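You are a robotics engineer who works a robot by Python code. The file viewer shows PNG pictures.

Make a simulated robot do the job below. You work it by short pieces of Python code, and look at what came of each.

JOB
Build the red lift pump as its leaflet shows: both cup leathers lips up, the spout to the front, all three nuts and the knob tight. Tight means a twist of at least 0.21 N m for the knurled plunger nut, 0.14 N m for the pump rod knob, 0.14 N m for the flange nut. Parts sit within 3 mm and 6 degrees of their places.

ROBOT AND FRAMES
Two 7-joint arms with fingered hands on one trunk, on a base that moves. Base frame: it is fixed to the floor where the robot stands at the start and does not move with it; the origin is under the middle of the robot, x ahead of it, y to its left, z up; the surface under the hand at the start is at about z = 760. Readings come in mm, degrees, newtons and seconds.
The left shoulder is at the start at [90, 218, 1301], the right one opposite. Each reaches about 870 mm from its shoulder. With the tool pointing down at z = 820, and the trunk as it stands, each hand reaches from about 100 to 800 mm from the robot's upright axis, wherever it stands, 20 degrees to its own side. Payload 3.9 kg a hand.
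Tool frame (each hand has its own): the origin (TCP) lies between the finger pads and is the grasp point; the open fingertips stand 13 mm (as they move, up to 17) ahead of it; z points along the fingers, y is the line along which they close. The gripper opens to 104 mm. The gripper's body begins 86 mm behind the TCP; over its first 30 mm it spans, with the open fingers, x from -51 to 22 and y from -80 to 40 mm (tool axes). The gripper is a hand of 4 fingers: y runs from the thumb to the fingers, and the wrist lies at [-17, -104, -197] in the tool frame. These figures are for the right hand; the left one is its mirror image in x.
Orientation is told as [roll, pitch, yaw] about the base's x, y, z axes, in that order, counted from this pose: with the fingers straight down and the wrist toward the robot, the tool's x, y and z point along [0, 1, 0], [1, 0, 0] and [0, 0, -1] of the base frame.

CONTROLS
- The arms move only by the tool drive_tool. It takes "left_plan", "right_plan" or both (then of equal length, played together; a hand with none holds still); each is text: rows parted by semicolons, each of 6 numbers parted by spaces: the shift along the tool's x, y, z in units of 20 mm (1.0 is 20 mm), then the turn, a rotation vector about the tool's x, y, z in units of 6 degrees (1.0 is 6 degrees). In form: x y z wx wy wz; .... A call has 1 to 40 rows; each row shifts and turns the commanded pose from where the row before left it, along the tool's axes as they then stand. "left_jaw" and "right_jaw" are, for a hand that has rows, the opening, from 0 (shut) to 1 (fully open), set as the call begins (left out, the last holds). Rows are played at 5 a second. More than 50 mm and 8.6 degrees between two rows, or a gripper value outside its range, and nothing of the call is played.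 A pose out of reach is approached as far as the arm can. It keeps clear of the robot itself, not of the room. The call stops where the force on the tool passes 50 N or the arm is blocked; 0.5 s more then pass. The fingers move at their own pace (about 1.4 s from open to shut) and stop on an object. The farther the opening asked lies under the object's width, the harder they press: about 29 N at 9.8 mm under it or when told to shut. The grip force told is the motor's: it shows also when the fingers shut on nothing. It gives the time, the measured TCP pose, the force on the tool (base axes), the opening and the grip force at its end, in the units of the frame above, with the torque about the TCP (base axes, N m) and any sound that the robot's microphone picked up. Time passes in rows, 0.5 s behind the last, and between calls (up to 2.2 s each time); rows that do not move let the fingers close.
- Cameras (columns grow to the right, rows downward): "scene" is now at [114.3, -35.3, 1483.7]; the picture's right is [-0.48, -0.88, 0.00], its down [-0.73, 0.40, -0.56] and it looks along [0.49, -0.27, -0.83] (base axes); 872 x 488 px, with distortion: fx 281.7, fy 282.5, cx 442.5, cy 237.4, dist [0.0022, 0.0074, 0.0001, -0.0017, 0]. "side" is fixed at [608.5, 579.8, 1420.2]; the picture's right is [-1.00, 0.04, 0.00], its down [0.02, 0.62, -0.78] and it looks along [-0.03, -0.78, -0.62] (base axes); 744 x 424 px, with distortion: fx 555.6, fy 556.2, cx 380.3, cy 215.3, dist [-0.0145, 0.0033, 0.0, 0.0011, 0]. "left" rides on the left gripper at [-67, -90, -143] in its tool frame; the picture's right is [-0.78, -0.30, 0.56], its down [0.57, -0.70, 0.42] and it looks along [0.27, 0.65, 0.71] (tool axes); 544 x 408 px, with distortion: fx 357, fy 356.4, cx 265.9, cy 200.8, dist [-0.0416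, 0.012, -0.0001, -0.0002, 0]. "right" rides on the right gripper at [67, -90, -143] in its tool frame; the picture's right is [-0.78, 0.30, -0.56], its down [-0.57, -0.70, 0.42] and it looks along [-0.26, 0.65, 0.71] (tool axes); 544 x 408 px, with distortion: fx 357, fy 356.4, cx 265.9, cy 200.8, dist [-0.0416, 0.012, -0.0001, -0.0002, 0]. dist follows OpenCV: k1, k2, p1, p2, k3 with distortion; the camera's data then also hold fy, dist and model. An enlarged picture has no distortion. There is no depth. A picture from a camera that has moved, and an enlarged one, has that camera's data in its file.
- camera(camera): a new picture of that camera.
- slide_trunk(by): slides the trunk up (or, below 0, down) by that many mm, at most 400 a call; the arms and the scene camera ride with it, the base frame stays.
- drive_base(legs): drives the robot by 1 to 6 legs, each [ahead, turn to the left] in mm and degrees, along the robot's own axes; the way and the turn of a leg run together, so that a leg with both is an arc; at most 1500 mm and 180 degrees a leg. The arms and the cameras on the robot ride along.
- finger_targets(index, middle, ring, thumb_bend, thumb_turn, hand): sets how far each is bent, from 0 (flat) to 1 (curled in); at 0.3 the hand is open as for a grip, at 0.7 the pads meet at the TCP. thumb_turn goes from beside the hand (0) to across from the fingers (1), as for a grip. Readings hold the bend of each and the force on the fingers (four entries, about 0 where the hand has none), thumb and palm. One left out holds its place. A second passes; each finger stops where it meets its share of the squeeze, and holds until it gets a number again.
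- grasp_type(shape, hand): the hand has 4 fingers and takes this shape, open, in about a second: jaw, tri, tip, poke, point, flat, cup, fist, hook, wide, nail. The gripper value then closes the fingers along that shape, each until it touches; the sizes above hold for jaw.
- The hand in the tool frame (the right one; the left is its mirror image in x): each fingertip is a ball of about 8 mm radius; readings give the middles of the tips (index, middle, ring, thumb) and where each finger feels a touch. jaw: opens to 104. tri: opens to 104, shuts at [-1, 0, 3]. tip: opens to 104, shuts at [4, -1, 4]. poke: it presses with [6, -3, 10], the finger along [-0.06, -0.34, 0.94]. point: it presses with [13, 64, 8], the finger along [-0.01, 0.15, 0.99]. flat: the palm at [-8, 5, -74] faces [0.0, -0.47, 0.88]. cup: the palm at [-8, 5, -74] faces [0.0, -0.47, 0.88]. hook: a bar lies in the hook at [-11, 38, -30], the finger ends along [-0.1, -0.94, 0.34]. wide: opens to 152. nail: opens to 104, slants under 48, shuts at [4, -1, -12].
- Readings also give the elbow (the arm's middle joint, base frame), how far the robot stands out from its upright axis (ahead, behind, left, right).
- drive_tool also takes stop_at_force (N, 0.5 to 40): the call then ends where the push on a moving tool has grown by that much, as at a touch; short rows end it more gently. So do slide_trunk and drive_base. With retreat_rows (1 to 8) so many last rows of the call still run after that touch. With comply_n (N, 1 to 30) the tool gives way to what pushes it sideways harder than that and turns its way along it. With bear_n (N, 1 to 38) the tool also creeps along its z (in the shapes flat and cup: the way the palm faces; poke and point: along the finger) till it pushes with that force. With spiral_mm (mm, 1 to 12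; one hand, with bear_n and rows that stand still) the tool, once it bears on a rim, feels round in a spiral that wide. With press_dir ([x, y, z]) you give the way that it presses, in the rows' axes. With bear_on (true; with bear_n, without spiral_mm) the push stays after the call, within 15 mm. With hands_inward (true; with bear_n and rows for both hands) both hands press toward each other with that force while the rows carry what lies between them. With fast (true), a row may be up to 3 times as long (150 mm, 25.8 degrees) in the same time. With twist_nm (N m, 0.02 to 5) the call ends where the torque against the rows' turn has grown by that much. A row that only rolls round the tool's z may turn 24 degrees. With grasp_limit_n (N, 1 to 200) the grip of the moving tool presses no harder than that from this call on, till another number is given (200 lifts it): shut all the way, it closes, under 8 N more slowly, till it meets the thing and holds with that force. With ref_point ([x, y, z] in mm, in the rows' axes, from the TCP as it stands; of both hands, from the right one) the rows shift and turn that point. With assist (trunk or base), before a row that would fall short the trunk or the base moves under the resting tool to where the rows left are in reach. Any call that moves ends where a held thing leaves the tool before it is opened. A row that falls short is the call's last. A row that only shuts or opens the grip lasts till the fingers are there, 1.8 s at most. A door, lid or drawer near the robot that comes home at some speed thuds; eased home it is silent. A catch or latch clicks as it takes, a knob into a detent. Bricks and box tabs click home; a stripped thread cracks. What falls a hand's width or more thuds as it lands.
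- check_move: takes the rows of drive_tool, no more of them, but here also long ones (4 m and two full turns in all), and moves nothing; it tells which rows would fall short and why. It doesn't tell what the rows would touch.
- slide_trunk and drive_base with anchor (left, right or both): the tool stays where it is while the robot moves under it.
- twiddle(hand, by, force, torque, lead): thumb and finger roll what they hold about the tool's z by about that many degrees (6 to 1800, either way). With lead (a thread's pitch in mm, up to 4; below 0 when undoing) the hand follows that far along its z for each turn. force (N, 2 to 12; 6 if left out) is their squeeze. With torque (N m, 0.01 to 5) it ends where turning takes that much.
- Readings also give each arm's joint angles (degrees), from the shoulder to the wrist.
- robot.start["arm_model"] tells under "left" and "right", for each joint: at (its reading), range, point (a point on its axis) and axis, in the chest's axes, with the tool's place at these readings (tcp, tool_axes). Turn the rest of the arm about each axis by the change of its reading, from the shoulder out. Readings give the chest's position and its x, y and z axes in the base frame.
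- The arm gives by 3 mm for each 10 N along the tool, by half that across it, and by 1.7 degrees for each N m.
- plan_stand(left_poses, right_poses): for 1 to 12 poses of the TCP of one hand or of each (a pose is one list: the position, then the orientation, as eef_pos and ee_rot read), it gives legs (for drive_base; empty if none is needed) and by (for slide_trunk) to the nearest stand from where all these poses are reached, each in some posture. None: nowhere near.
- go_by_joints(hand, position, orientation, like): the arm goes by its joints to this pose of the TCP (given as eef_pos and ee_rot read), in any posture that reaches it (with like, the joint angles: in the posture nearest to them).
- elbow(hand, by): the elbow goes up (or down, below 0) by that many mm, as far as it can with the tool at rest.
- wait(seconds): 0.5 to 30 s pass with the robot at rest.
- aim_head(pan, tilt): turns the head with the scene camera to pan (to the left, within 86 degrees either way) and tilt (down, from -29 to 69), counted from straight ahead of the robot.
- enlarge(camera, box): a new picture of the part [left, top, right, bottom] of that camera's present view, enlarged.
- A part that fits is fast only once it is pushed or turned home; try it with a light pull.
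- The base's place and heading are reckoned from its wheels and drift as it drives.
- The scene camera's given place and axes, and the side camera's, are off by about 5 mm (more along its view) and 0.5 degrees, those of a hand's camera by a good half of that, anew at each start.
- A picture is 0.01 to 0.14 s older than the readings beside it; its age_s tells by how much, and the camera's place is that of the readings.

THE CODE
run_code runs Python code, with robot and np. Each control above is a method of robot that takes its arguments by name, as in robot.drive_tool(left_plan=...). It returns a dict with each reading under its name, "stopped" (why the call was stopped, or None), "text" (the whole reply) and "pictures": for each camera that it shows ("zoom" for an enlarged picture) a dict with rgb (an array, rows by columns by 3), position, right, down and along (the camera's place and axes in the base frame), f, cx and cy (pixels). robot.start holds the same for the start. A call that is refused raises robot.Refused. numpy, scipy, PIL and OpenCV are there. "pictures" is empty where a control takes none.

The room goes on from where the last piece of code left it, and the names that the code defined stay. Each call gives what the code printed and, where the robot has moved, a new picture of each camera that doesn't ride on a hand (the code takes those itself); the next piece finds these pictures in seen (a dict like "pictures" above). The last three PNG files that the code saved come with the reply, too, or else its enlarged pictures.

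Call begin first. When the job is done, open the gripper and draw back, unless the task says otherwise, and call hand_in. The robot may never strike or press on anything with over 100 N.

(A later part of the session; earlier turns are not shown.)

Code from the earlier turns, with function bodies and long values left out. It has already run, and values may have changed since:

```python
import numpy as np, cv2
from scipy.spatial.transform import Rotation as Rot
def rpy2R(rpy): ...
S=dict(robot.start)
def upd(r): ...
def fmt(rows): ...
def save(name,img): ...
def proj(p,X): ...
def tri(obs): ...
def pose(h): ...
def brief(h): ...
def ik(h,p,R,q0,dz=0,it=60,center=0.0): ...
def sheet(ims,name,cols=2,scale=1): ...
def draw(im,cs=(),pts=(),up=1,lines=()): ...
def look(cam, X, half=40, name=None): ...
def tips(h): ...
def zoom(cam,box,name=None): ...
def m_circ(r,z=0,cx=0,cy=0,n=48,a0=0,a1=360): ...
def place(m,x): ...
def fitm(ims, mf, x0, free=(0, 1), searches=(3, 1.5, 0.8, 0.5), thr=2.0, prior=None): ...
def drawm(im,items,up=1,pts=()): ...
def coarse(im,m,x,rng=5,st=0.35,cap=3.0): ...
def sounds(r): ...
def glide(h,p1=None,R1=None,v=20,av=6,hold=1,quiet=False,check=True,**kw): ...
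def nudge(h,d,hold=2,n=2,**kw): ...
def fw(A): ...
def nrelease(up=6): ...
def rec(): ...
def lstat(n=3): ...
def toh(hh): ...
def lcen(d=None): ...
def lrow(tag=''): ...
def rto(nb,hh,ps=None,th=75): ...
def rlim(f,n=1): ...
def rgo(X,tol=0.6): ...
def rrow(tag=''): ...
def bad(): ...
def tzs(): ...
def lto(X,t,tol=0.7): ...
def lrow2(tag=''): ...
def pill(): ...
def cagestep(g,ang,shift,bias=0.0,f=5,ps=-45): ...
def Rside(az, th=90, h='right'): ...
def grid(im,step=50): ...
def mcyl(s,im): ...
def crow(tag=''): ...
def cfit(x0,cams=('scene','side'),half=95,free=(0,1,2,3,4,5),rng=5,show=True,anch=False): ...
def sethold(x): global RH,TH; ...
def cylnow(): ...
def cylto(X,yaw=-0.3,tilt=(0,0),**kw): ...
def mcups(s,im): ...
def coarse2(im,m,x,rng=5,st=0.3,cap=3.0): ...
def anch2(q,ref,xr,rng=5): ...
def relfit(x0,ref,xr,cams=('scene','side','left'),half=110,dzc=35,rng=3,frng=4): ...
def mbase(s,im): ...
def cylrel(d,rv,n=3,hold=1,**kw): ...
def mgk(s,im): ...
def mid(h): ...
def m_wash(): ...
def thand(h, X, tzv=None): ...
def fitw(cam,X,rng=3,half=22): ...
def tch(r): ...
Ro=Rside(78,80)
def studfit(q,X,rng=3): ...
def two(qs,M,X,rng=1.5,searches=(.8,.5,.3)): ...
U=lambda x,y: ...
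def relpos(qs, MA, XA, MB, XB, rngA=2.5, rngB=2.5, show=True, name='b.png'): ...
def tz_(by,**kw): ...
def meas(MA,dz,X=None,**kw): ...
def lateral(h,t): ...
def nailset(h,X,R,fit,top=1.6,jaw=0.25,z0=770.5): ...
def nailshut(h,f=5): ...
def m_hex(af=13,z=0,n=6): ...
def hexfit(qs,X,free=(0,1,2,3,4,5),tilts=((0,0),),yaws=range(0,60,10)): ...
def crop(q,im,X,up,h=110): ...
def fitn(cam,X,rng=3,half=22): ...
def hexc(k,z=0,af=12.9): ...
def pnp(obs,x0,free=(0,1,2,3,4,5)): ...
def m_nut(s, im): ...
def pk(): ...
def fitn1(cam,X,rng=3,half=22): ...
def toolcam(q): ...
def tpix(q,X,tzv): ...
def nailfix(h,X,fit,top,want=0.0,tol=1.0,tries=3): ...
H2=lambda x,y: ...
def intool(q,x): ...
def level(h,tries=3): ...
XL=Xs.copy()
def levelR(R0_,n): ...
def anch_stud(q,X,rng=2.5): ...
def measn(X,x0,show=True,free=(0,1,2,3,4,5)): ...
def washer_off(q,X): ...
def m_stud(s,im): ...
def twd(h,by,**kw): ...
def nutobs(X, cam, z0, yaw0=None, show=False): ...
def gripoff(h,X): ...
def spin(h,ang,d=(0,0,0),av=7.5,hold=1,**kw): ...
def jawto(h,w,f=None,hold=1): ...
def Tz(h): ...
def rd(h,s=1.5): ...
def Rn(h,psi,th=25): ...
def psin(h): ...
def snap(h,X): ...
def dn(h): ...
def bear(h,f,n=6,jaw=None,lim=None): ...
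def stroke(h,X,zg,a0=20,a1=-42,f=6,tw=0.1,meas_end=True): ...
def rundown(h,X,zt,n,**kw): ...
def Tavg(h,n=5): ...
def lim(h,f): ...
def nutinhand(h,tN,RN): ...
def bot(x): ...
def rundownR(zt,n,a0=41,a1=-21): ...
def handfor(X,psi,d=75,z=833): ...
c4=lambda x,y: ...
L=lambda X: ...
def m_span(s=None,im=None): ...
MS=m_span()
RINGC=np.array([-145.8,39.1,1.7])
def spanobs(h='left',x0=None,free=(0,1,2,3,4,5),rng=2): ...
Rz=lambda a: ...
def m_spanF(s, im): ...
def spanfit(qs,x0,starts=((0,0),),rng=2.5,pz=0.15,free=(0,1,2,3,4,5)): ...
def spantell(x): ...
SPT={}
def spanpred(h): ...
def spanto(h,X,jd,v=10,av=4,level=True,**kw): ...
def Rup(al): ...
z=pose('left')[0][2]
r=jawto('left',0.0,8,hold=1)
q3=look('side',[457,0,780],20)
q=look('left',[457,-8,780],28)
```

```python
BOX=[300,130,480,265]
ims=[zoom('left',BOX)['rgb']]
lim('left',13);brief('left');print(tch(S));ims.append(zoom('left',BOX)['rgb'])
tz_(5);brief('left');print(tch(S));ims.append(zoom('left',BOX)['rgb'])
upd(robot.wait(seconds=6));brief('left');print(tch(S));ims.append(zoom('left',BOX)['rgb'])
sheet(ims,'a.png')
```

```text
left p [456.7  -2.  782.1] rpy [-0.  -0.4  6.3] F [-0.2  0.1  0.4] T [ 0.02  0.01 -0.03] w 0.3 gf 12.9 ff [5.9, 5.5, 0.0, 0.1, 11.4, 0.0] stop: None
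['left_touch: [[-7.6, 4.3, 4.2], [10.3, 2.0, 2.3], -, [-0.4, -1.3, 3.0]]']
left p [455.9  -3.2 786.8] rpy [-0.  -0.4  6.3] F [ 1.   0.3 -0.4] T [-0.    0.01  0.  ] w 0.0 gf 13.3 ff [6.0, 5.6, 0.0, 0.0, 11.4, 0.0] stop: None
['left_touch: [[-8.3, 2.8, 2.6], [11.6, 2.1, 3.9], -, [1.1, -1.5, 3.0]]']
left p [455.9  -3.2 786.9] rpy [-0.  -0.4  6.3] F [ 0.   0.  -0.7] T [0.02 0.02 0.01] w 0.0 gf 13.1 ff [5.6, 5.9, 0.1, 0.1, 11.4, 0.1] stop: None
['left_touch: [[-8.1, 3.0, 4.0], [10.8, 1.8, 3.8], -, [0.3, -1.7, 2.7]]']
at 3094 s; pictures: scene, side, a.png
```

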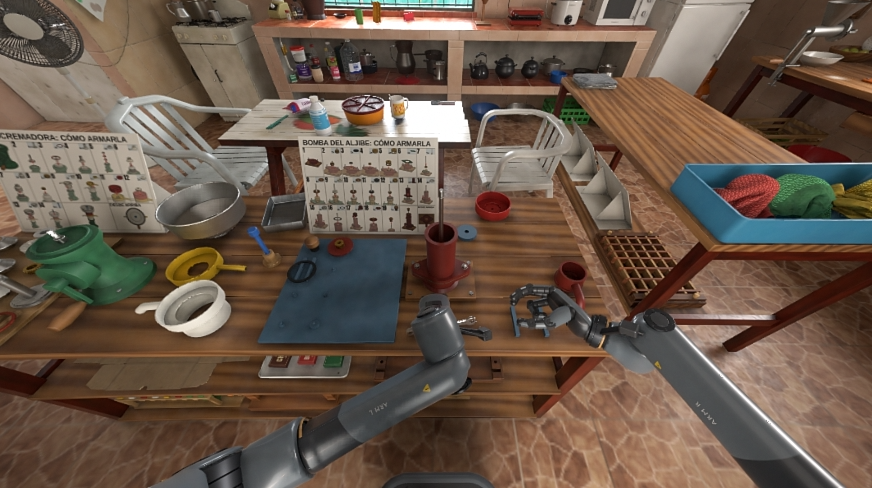

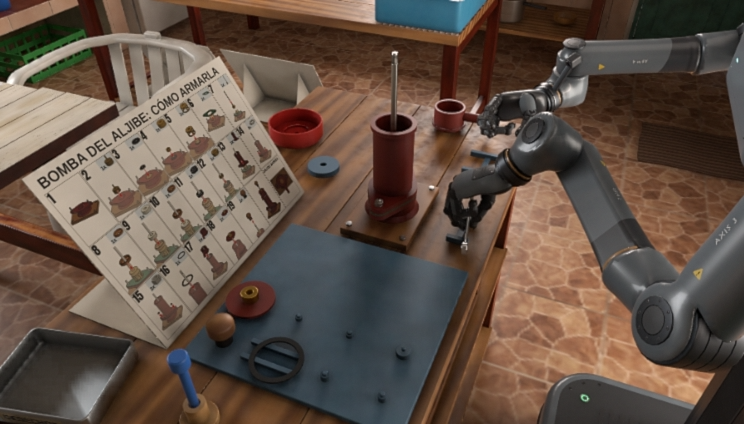

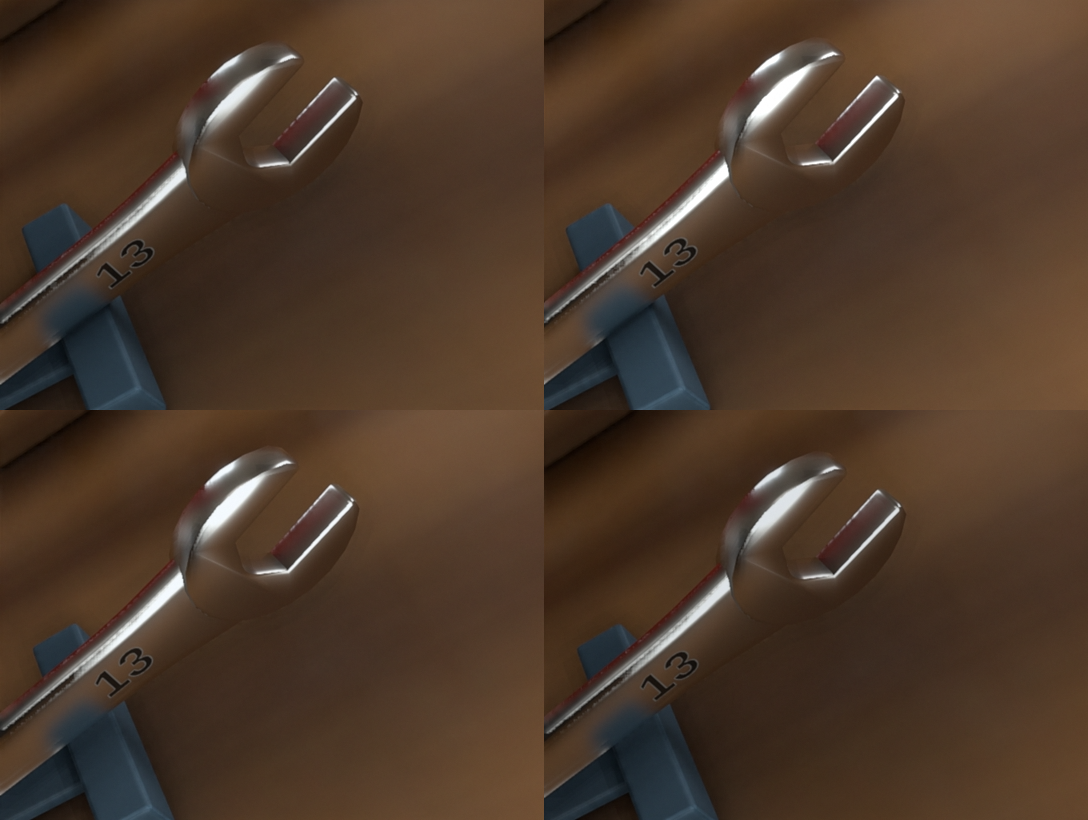

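```python
def track(h,way,q=None,n=6):
    q=np.array(S[h+'_joint angles'] if q is None else q,float);p,R=pose(h)
    for p1,R1 in way:
        R1=rpy2R(R1) if np.ndim(R1)==1 else R1;rv=Rot.from_matrix(R.T@R1).as_rotvec()
        for s in np.linspace(0,1,n+1)[1:]:
            q,e,m,pts=ik(h,p+(np.array(p1)-p)*s,R@Rot.from_rotvec(rv*s).as_matrix(),q,0)
            if s in(0.5,1): print('   ',round(s,1),q.round(0),round(e,1),round(m),np.round(pts[3],0) if len(pts)>3 else '')
        p,R=np.array(p1,float),R1
track('left',[([470,120,900],[0,0,0]),([480,150,920],Rside(-85,80,'left')),([490,130,900],Rup(-100)),([533,100,850],Rup(-103))])
```

```text
    0.5 [ 10.  26. -52. 119.  -9. -85.  62.] 0.0 25 [141. 328. 959.]
    1.0 [  8.  34. -41. 130.   3. -88.  53.] 0.0 14 [135. 369. 979.]
    0.5 [-12.  36. -16. 132.  36. -53.  48.] 0.0 12 [ 38. 386. 983.]
    1.0 [-17.  34.  -4. 119. 100. -36.  15.] 0.0 25 [ 13. 384. 986.]
    0.5 [ -3.  53. -16. 119.  88. -48.  77.] 0.0 25 [  85.  450. 1040.]
    1.0 [ 18.  52. -25. 101. 105. -77. 104.] 0.0 38 [ 176.  437. 1053.]
    0.5 [ 23.  46. -29.  92. 103. -78. 100.] 0.0 37 [ 203.  413. 1042.]
    1.0 [ 28.  40. -32.  81. 102. -79.  96.] 0.0 36 [ 230.  386. 1036.]
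at 3094 s; pictures: none, as the robot has not moved
```

```python
ims=[]
def chk(h='left'):
    print('   ',S[h+'_finger forces'],tch(S),S[h+'_joint angles']);ims.append(zoom(h,BOX)['rgb'])
tz_(25);chk()
glide('left',[460,20,860],None,v=10);glide('left',[470,150,885],[0,0,0],v=16);chk()
glide('left',[480,190,900],Rside(-85,80,'left'),v=16,av=7);chk()
glide('left',[490,170,880],Rup(-100),v=16,av=7);chk()
sheet(ims,'a.png')
```

```text
[5.6, 5.9, 0.1, 0.0, 11.4, 0.0] ['left_touch: [[-8.4, 3.1, 4.2], [10.9, 3.0, 3.4], -, [0.5, -1.8, 3.3]]'] [11.8, 17.0, -59.2, 104.4, -16.7, -82.2, 71.3]
left p [459.4  21.7 861.6] rpy [-0.  -0.4  6.3] F [-0.1  0.5 -0.1] T [ 0.02 -0.01 -0.02] w 0.0 gf 13.0 ff [5.7, 5.7, 0.0, 0.1, 11.3, 0.1] stop: None
left p [470.6 149.7 884.5] rpy [ 0.   0.1 -0.2] F [-0.4 -0.3 -0.2] T [ 0.01 -0.02  0.  ] w 1.0 gf 13.0 ff [6.4, 5.5, 0.1, 0.0, 11.9, 0.1] stop: None
    [6.4, 5.5, 0.1, 0.0, 11.9, 0.1] ['left_touch: [[-8.4, 2.6, 2.7], [11.1, 1.6, 2.5], -, [0.1, -2.2, 2.9]]'] [3.0, 38.8, -38.9, 127.6, 2.9, -78.1, 52.4]
left p [479.8 190.1 899.6] rpy [-79.7   0.3   4.7] F [-0.8  0.2 -1.1] T [0.02 0.04 0.  ] w 0.3 gf 12.3 ff [6.5, 5.9, 0.0, 0.1, 12.1, 0.0] stop: None
    [6.5, 5.9, 0.0, 0.1, 12.1, 0.0] ['left_touch: [[-7.9, 3.2, 2.3], [10.8, 2.7, 3.2], -, [0.6, -1.3, 3.3]]'] [-15.5, 34.5, -1.3, 107.8, 111.7, -41.9, 2.1]
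left p [489.8 169.9 880.6] rpy [-107.4   89.7  -26.7] F [ 0.1 -0.5 -0.1] T [0.01 0.01 0.02] w 0.7 gf 12.9 ff [7.0, 5.2, 0.0, 0.0, 11.6, 0.1] stop: None
    [7.0, 5.2, 0.0, 0.0, 11.6, 0.1] ['left_touch: [[-7.9, 2.7, 2.9], [10.4, 1.8, 3.0], -, [-0.2, -2.9, 2.5]]'] [18.8, 54.8, -30.4, 92.0, 110.5, -74.2, 93.3]
at 3108 s; pictures: scene, side, a.png
```

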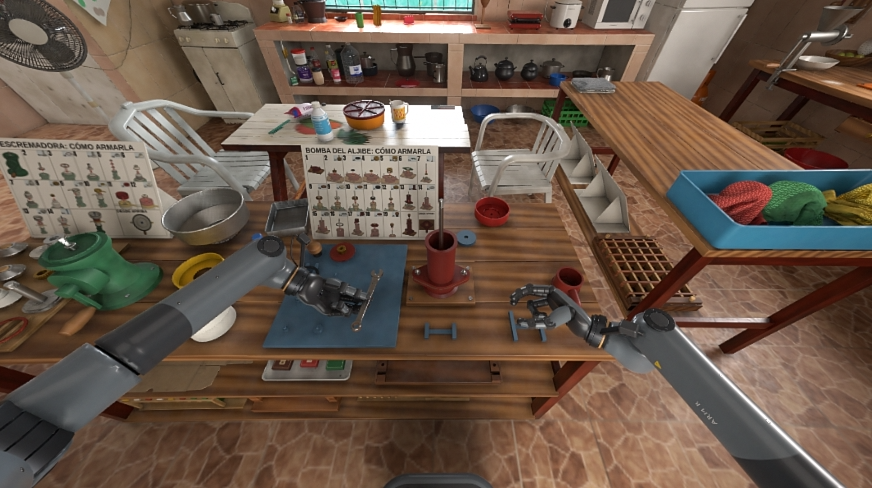

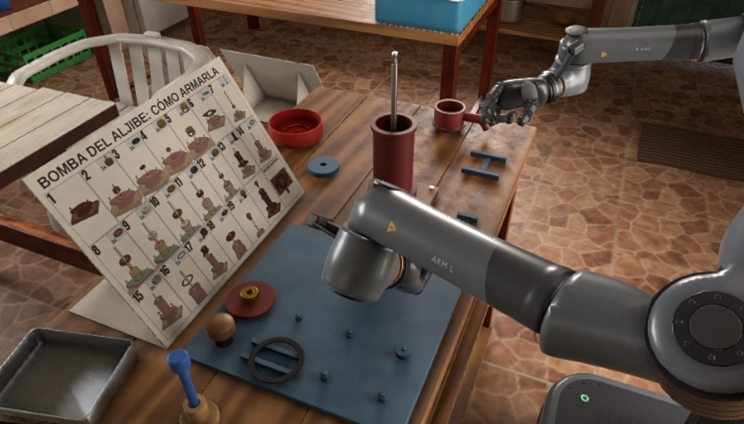

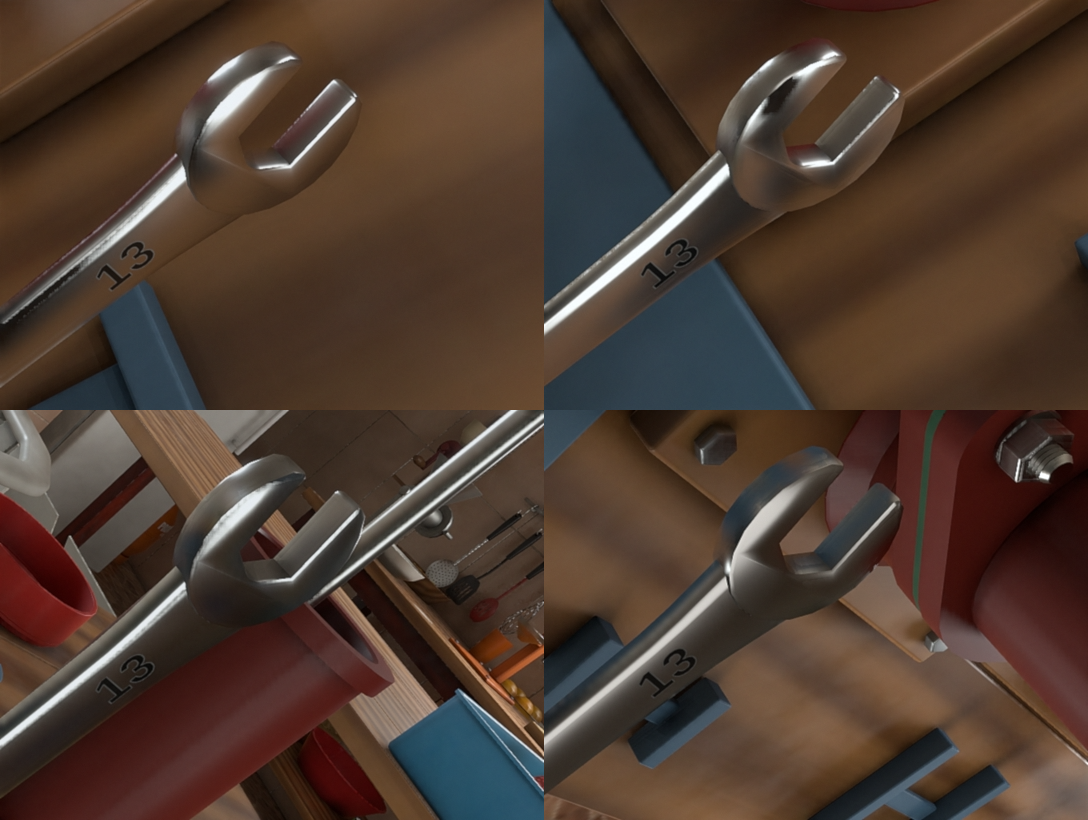

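```python
glide('right',[500,-170,920],Ro,v=25,av=6)
glide('right',[500,-90,880],Ro,v=20)
p,R=pose('left');H0=p+R@[-78,5,2];print(H0)
qa=look('left',H0,22);qb=look('right',H0,22);qc=look('scene',p,50);qd=look('right',p,90)
sheet([qa['rgb'],qb['rgb'],qc['rgb'],qd['rgb']],'a.png')
```

```text
right p [ 500.9 -169.   919.1] rpy [ 79.9   0.1 -11.9] F [ 0.1  0.  -0.2] T [ 0.02  0.03 -0.01] w 35.6 gf 0.1 ff [0.1, 0.1, 0.0, 0.0, 0.1, 0.0] stop: None
right p [499.8 -90.5 881. ] rpy [ 79.9   0.1 -11.9] F [-0.2  0.1  0.3] T [ 0.01 -0.03  0.01] w 35.6 gf 0.1 ff [0.0, 0.0, 0.0, 0.0, 0.1, 0.0] stop: None
[566.54 155.7  875.77]
at 3112 s; pictures: scene, side, a.png
```

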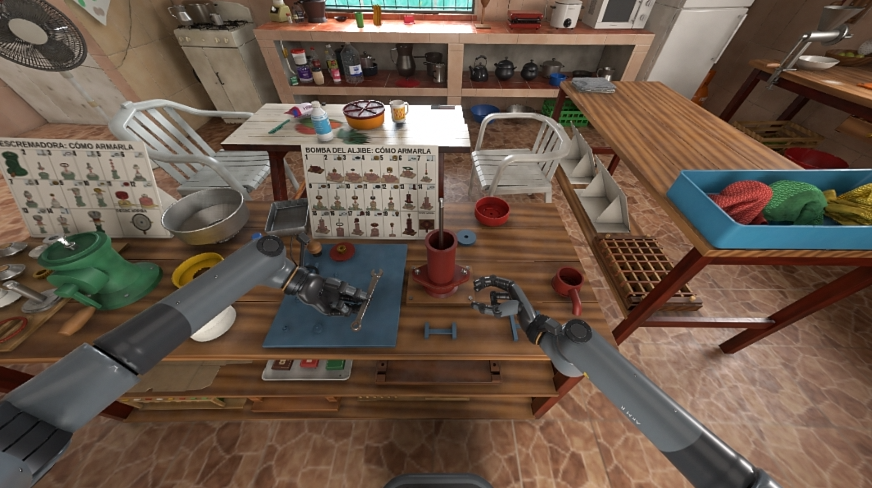

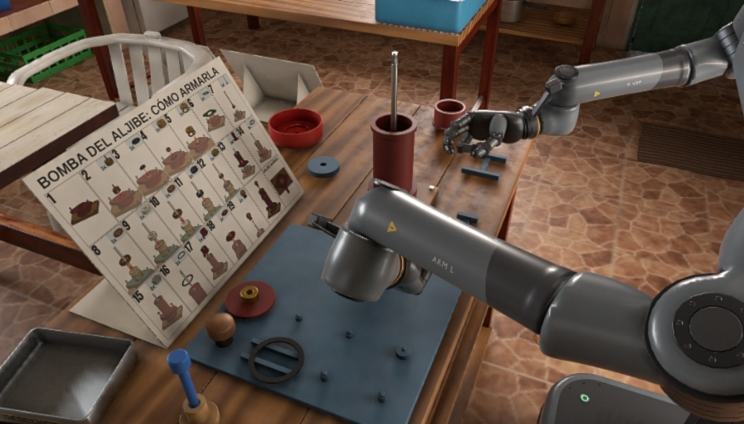

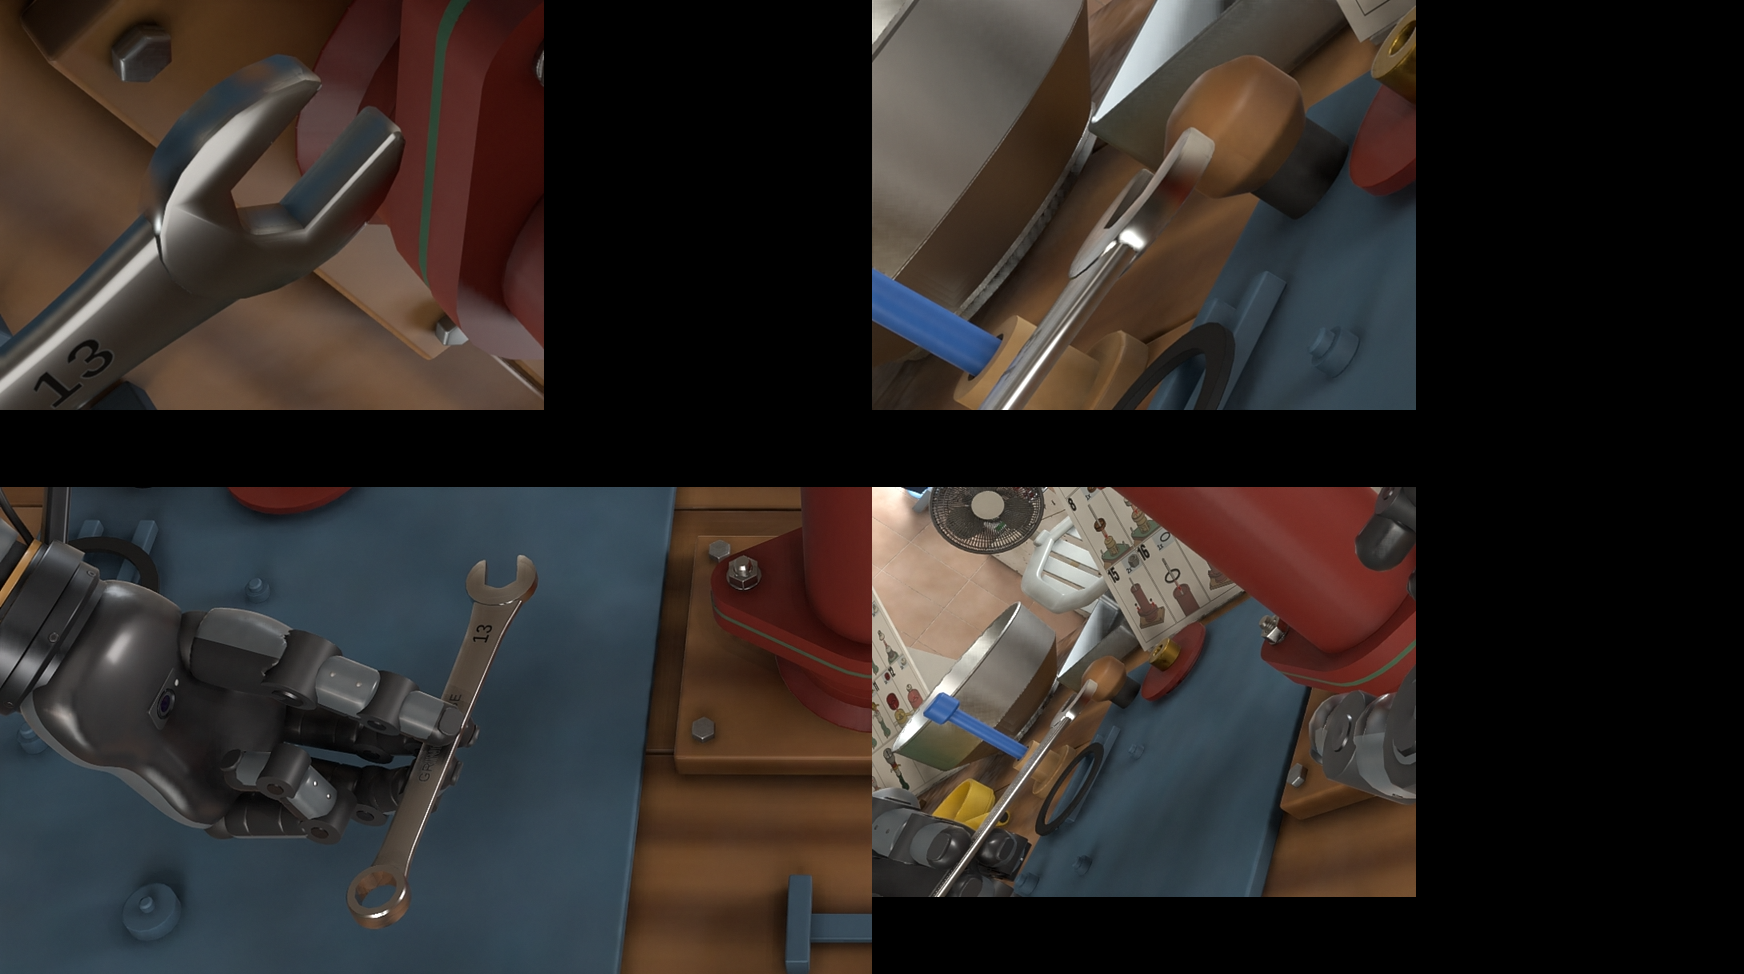

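```python
x0=np.r_[H0,0,0,5]
obs=[(qa,np.array([10,6.8,0]),(319,83)),(qa,np.array([10,-6.8,0]),(396,128)),(qa,np.array([10,-6.8,-5.3]),(368,107)),(qa,np.array([-3.8,-6.75,0]),(303,229)),(qa,np.array([-3.8,-6.75,-5.3]),(280,205)),
     (qc,RINGC,(378,403)),(qc,np.array([10,6.8,0]),(487,72)),(qc,np.array([10,-6.8,0]),(519,69))]
xe,e=pnp(obs,x0);spantell(xe);print(e)
xa,n,m=spanfit([qa],xe,rng=1.5);print(n,m);spantell(xa)
qe=look('right',place(np.r_[RINGC,0,0,0][None],xe)[0][0],25)
def spanlines(x):
    P_=lambda v:place(np.r_[v,0,0,0][None],x)[0][0]
    return [(P_(20*fw(165)+s*6.7*fw(255)+[0,0,-2.65]),P_(138*fw(165)+s*6.7*fw(255)+[0,0,-2.65])) for s in(1,-1)]
MRg=m_circ(9.8,1.7,-145.8,39.1,n=30)
def showspan(q,x):
    q2=dict(q);q2['rgb']=drawm(q,[(MS,x),(MRg,x)]);return draw(q2,[],lines=spanlines(x))
sheet([showspan(q,xe) for q in (qa,qb,qe,qd)]+[showspan(qc,xe)[:410,150:694]],'a.png',cols=3)
```

```text
head [569.4 157.4 876.1] jaw dir 7.6 ring end up 3.3 roll 8.0
1.0822543329088
101 0.05
  head [569.2 156.6 875.7] jaw dir 7.5 ring end up 3.1 roll 5.2
at 3112 s; pictures: a.png
```

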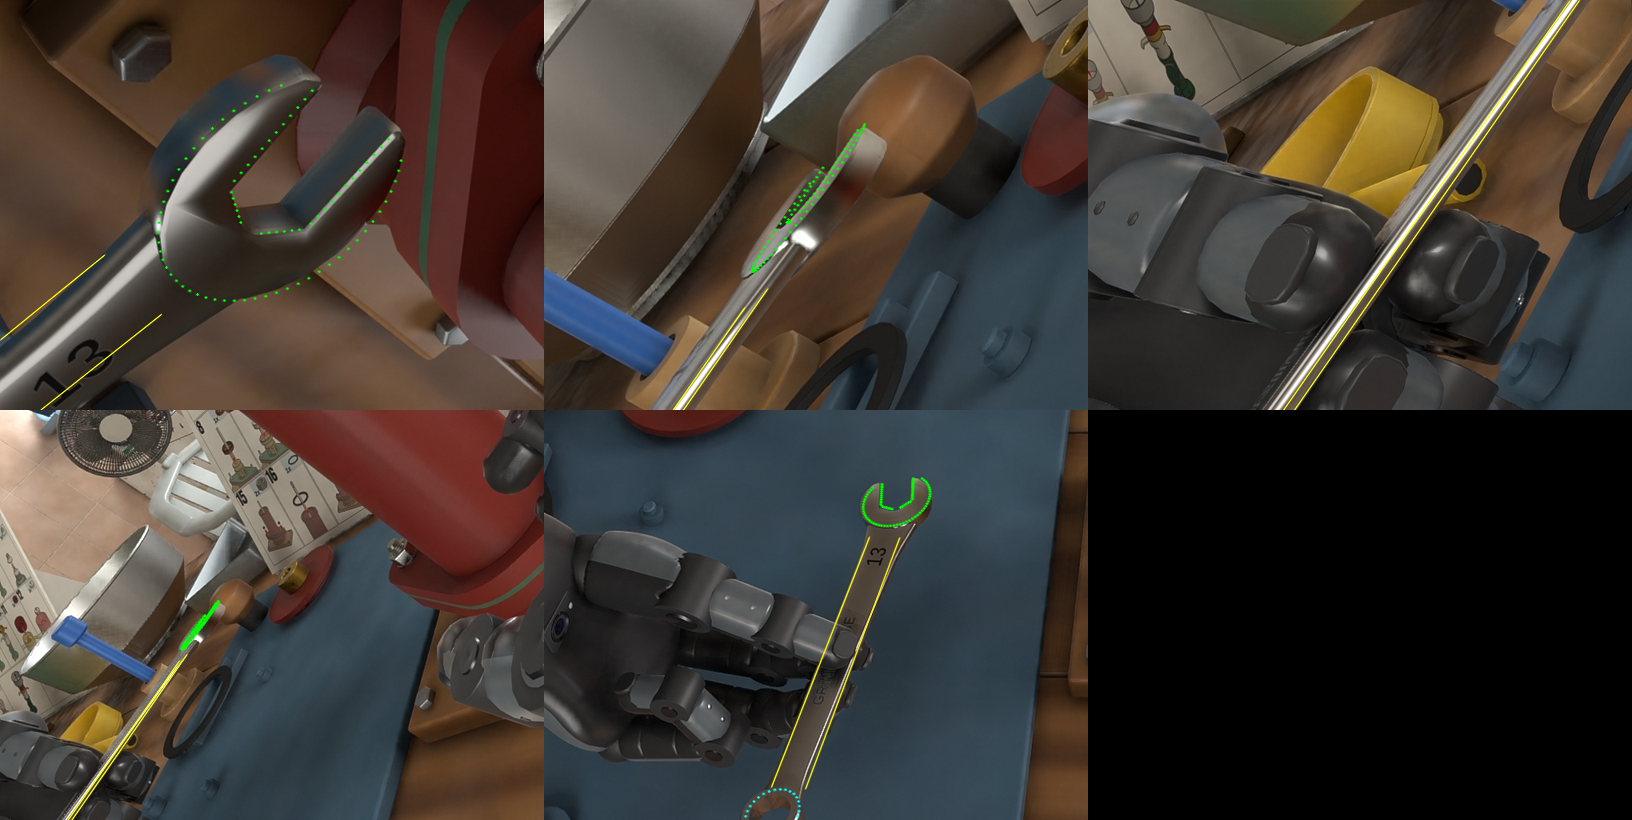

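```python
SPT['left']=intool(qa,xa);print(SPT['left'][0])
spanto('left',[560,110,870],2,v=10)
spanto('left',XL+[0,0,10]-24*fw(2),2,v=10,stop_at_force=3)
brief('left');print(tch(S))
glide('right',[500,-70,875],Ro,v=20)
qq=look('left',spanpred('left')[:3],22);x,n,m=spanfit([qq],spanpred('left'),rng=2);print(n,m);spantell(x);print(intool(qq,x)[0].round(1))
xn,im=nutobs(XL,'left',-5.35)
xn2,im2=nutobs(XL,'right',-5.35)
q5=look('right',XL+[-15,0,0],30);q6=look('right',[520,120,810],60);q7=look('scene',XL+[-30,0,0],30)
sheet([drawm(qq,[(m_spanF,x)]),im,im2,showspan(q5,x),q6['rgb'],showspan(q7,x)[40:450,150:694]],'a.png',cols=3)
```

```text
[-80.98   4.36  -0.03]
  at [560.3 108.5 869.8] F [ 0.8 -0.2 -0.8] [21.6, 52.6, -35.2, 95.9, 102.9, -72.3, 94.5] 
  at [581.7  59.7 851.3] F [ 0.4  0.4 -0.6] [27.2, 45.0, -40.6, 89.8, 98.8, -69.8, 96.6] 
left p [503.5  81.  851. ] rpy [-31.5  83.7  43.1] F [ 0.4  0.4 -0.6] T [0. 0. 0.] w 1.1 gf 13.0 ff [6.9, 5.6, 0.0, 0.0, 11.6, 0.0] stop: None
['left_touch: [[-7.9, 3.1, 2.5], [11.0, 1.2, 3.4], -, [1.0, -2.6, 2.8]]']
right p [500.6 -69.3 875. ] rpy [ 80.   -0.4 -11.9] F [ 0.5 -0.7  0.8] T [ 0.03  0.   -0.01] w 35.6 gf 0.1 ff [0.1, 0.0, 0.0, 0.1, 0.0, 0.0] stop: None
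101 0.07
  head [581.3  60.4 851. ] jaw dir 3.1 ring end up -0.9 roll 0.3
[-80.8   2.7  -1.3]
  nut top -6.17 yaw 32.2 0.68 (array([1.5, 0.3, 0. ]), 97, 0.06)
  nut top -5.7 yaw 13.6 0.53 (array([-3.4, -4.2,  0. ]), 57, 0.11)
at 3117 s; pictures: scene, side, a.png
```

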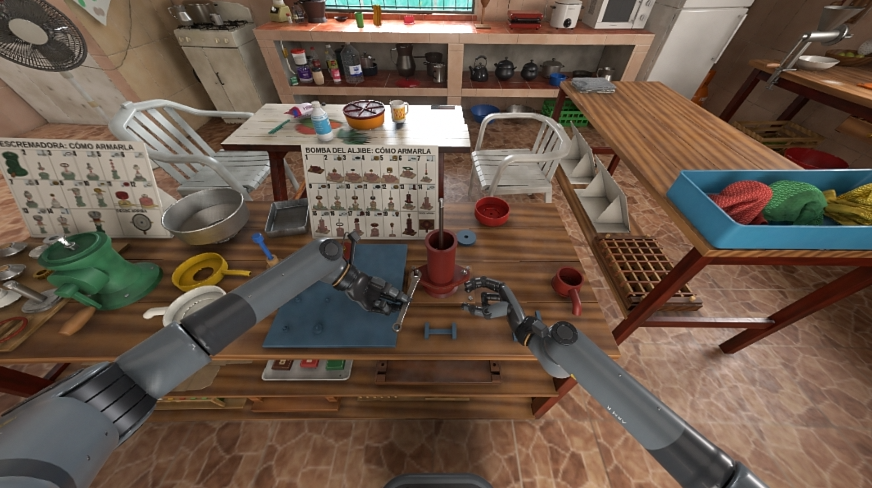

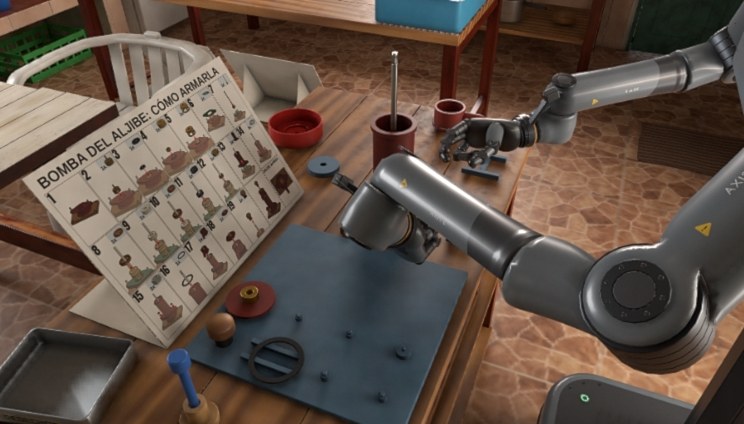

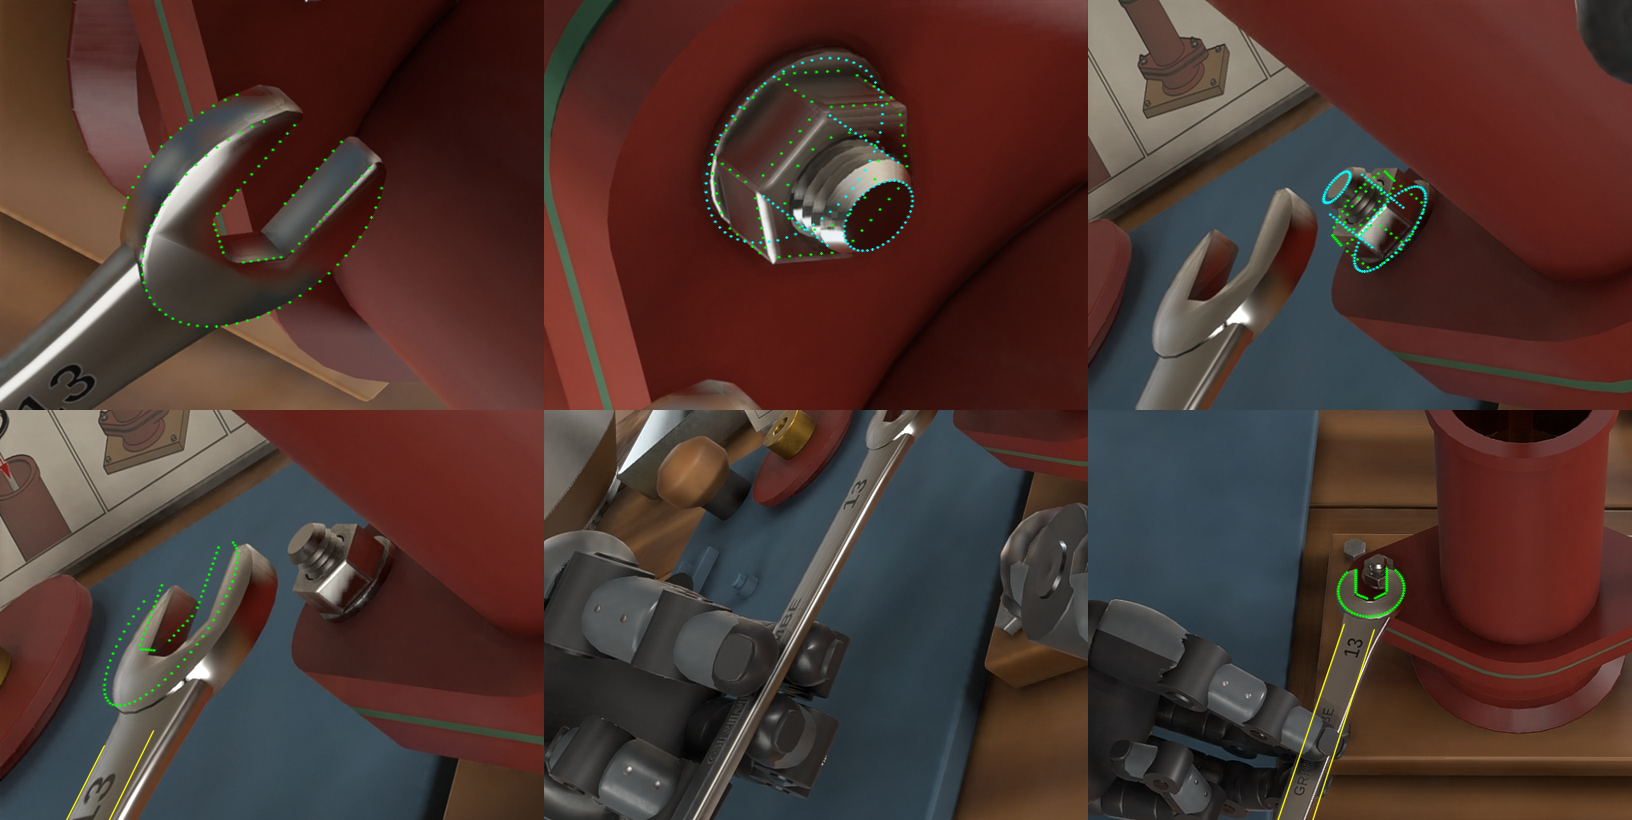

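```python
save('a.png',im)
```

```text
at 3117 s; pictures: a.png
```

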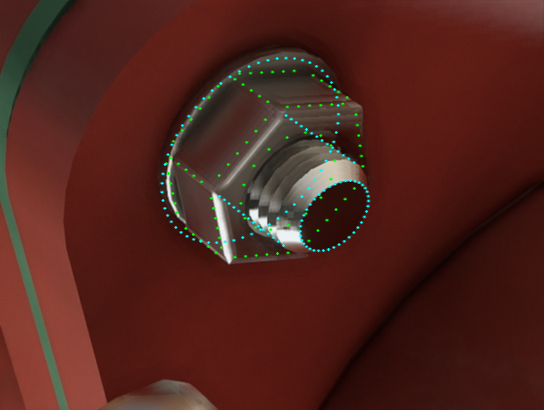

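```python
SPT['left']=intool(qq,x)
def anch_nut(q,X,yaw,zt=-5.6,rng=4):
    xn=np.r_[X+[0,0,zt],0,0,yaw];m_nut.x=xn;mn=m_nut(0,q);mn=np.vstack([mn[:36],mn[52:]]);P_,T_=place(mn,np.r_[0,0,zt,0,0,yaw])
    M=np.vstack([m_circ(2.95,n=50),np.c_[P_,T_]])
    xb,nb,mb=fitm([q],M,coarse(q,M,np.r_[X,0,0,0],rng,st=0.2),searches=(.8,.5,.3))
    q2=dict(q);q2['position']=q['position']+(X-xb[:3]);q2['fit']=((xb[:3]-X).round(1),nb,mb);q2['M']=M;return q2
def jawrel(X,yaw,cams=('left','right','scene'),h='left',half=24,rng=4):
    xp=spanpred(h);obs=[];ims=[]
    for c in cams:
        q0=look(c,(X+xp[:3])/2,half);q=anch_nut(q0,X,yaw);m_spanF.x=xp;M=m_spanF(0,q)
        x0=xp.copy()
        if c==h: x0[:3]=q0['tcp']+q0['R']@SPT[h][0]+(q['position']-q0['position'])
        x,n,m=fitm([q],M,coarse(q,M,x0,rng,st=0.25),searches=(.9,.6,.4))
        obs.append((q,proj(q,x[:3])));print('   ',c,q['fit'],(x[:3]-X).round(1),n,m)
        im=drawm(q,[(M,x),(q['M'],X)]);H_,W_=im.shape[:2];ims.append(im[(H_-410)//2:(H_+410)//2,(W_-544)//2:(W_+544)//2])
    Y,e=tri(obs);print('  jaw - stud top',(Y-X).round(2),e);return Y-X,ims
r=upd(robot.slide_trunk(by=-15,stop_at_force=2));print(r['stopped']);brief('left')
d,ims=jawrel(XL,32)
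sheet(ims,'a.png',cols=3)
```

```text
None
left p [504.   80.2 835.8] rpy [-31.3  83.7  43.3] F [ 0.2  0.1 -0.7] T [-0.02 -0.01 -0.05] w 0.4 gf 13.1 ff [7.0, 5.0, 0.0, 0.1, 11.2, 0.0] stop: None
    left (array([ 1.5, -1. ,  0. ]), 92, 0.08) [-25.6   1.7  -1.1] 75 0.12
    right (array([ 0.9, -1. ,  0. ]), 99, 0.05) [-28.6  -3.2  -0.4] 56 0.18
    scene (array([0.2, 0.3, 0. ]), 48, 0.2) [-27.5   0.2  -0.4] 60 0.13
  jaw - stud top [-25.81   0.33  -2.22] [0.04, 0.24, 0.22]
at 3119 s; pictures: scene, side, a.png
```

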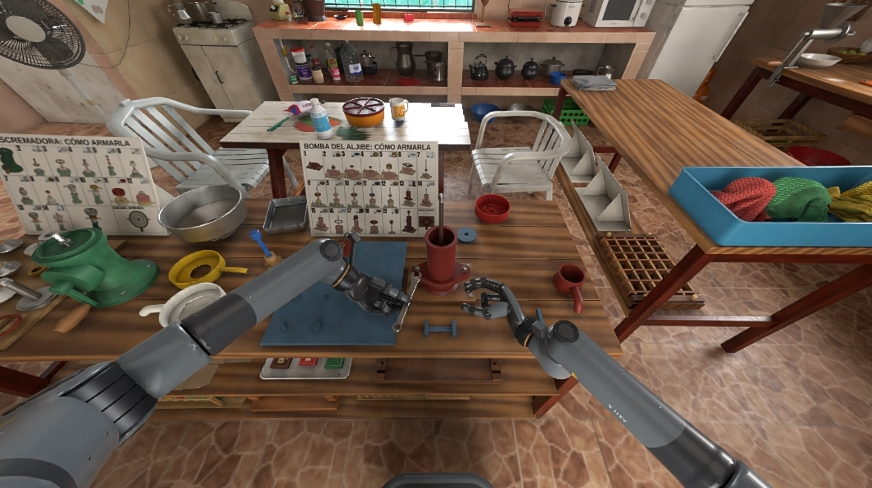

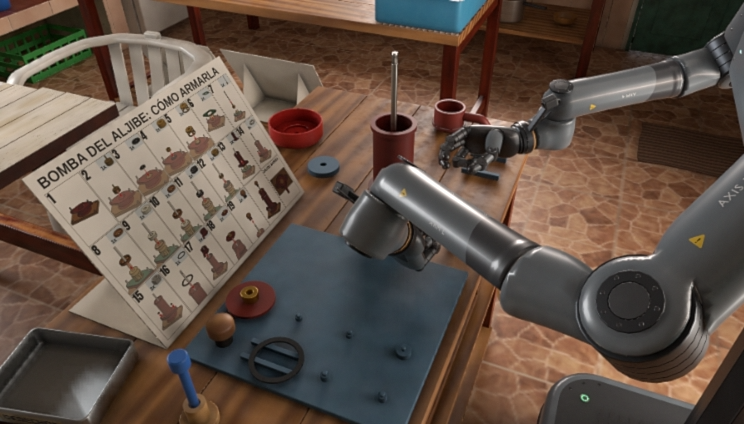

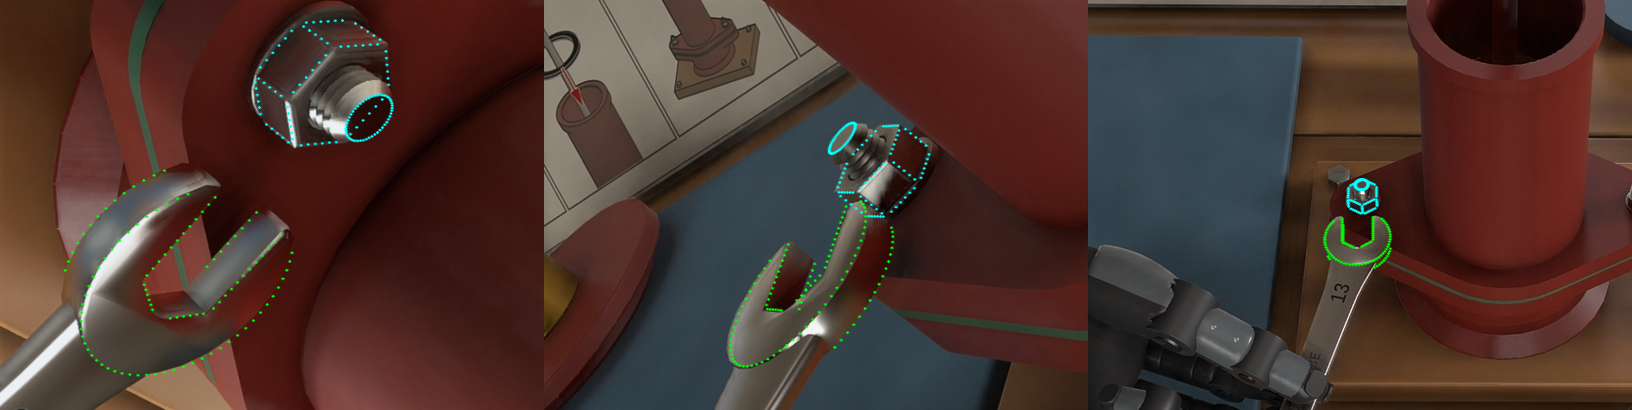

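```python
tz_(-2.8)
nudge('left',[9.5,-0.9,0],n=3,hold=2,stop_at_force=2);brief('left')
d,ims=jawrel(XL,32,half=20)
qq=look('left',spanpred('left')[:3],22);x,n,m=spanfit([qq],spanpred('left'),rng=2);print(n,m);spantell(x);print(intool(qq,x)[0].round(1))
sheet(ims,'a.png',cols=3)
```

```text
left p [513.7  79.5 831.4] rpy [-31.2  83.7  43.5] F [-0.4 -0.1 -1.2] T [-0.02  0.   -0.03] w 0.4 gf 13.1 ff [7.0, 4.8, 0.0, 0.0, 11.2, 0.0] stop: None
    left (array([3.5, 2.5, 0. ]), 96, 0.07) [-16.1  -0.4  -5.3] 79 0.13
    right (array([-2.3, -3.4,  0. ]), 91, 0.06) [-16.4  -0.7  -4.8] 63 0.13
    scene (array([-0.2,  0.3,  0. ]), 48, 0.21) [-16.6  -0.6  -4.8] 57 0.13
  jaw - stud top [-16.14  -0.43  -5.12] [0.14, 0.19, 0.19]
97 0.06
  head [593.1  61.6 832.9] jaw dir 2.2 ring end up -0.5 roll -0.9
[-81.    2.8  -2. ]
at 3121 s; pictures: scene, side, a.png
```

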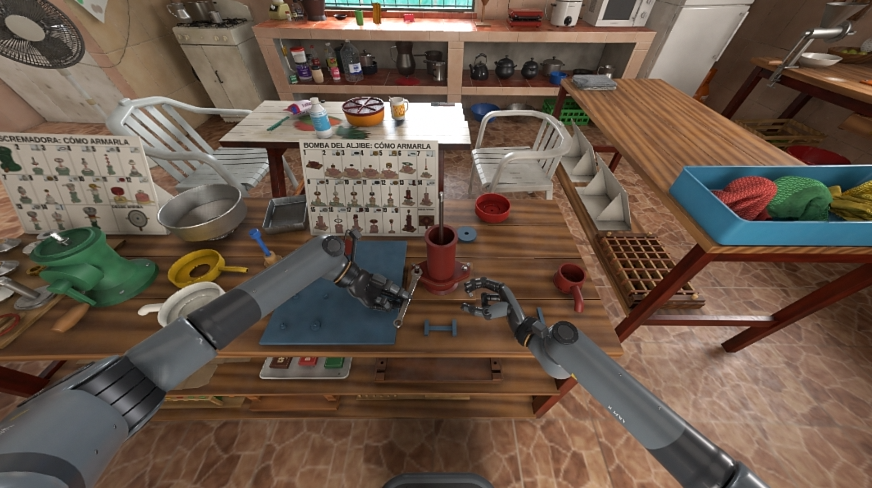

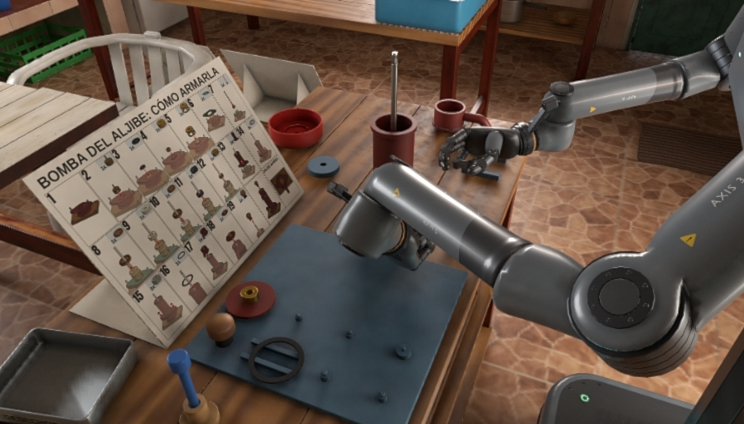

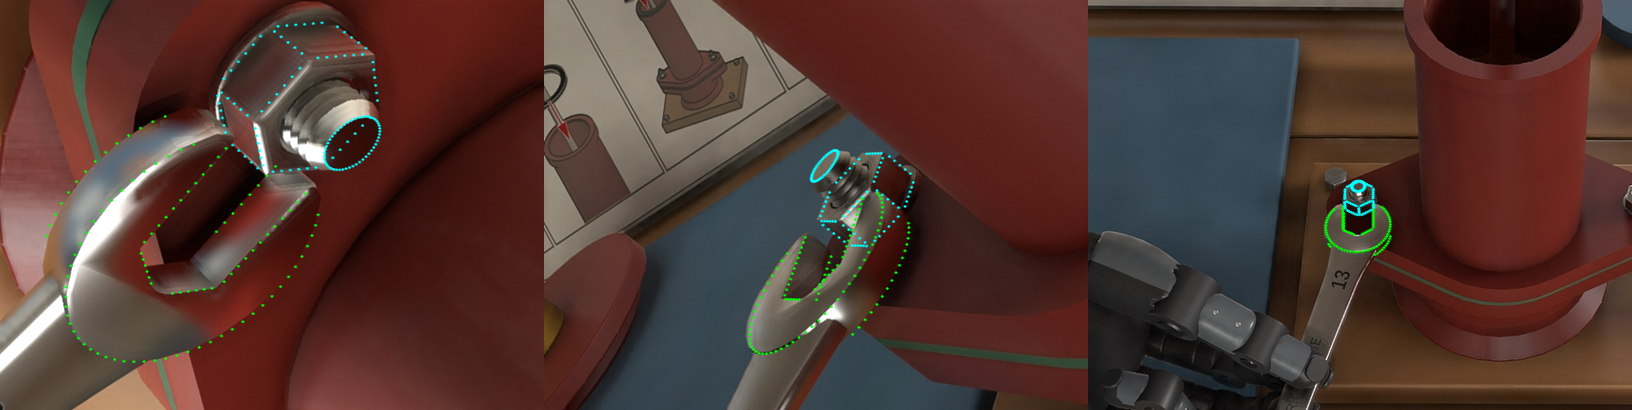

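```python
def push(h,d,n=4,f=3,hold=1):
    R=pose(h)[1];r=upd(robot.drive_tool(**{h+'_plan':fmt([np.r_[R.T@np.array(d,float)/20/n,0,0,0]]*n+[np.zeros(6)]*hold)},stop_at_force=f));sounds(r);brief(h);return r
def views(X,cams=('left','right','scene'),half=20):
    o=[]
    for c in cams:
        im=look(c,X,half)['rgb'];H_,W_=im.shape[:2];o.append(im[(H_-410)//2:(H_+410)//2,(W_-544)//2:(W_+544)//2])
    return o
r=push('left',8*fw(2),n=6)
ims=views(XL+[-6,0,-5]);d,ims2=jawrel(XL,32,half=20)
sheet(ims+ims2,'a.png',cols=3)
```

```text
left p [521.3  80.9 832. ] rpy [-31.5  83.7  43.3] F [ 0.1  0.1 -0.6] T [0.01 0.02 0.01] w 0.4 gf 12.8 ff [7.0, 5.5, 0.1, 0.0, 11.8, 0.0] stop: None
    left (array([2., 2., 0.]), 94, 0.06) [-8.8 -1.6 -5.7] 90 0.08
    right (array([-2.2, -3.3,  0. ]), 78, 0.04) [-9.1 -0.9 -4.1] 75 0.11
    scene (array([-0.2,  0.3,  0. ]), 44, 0.23) [-9.  -0.5 -4.1] 50 0.17
  jaw - stud top [-8.62 -0.34 -4.53] [0.11, 0.15, 0.13]
at 3123 s; pictures: scene, side, a.png
```

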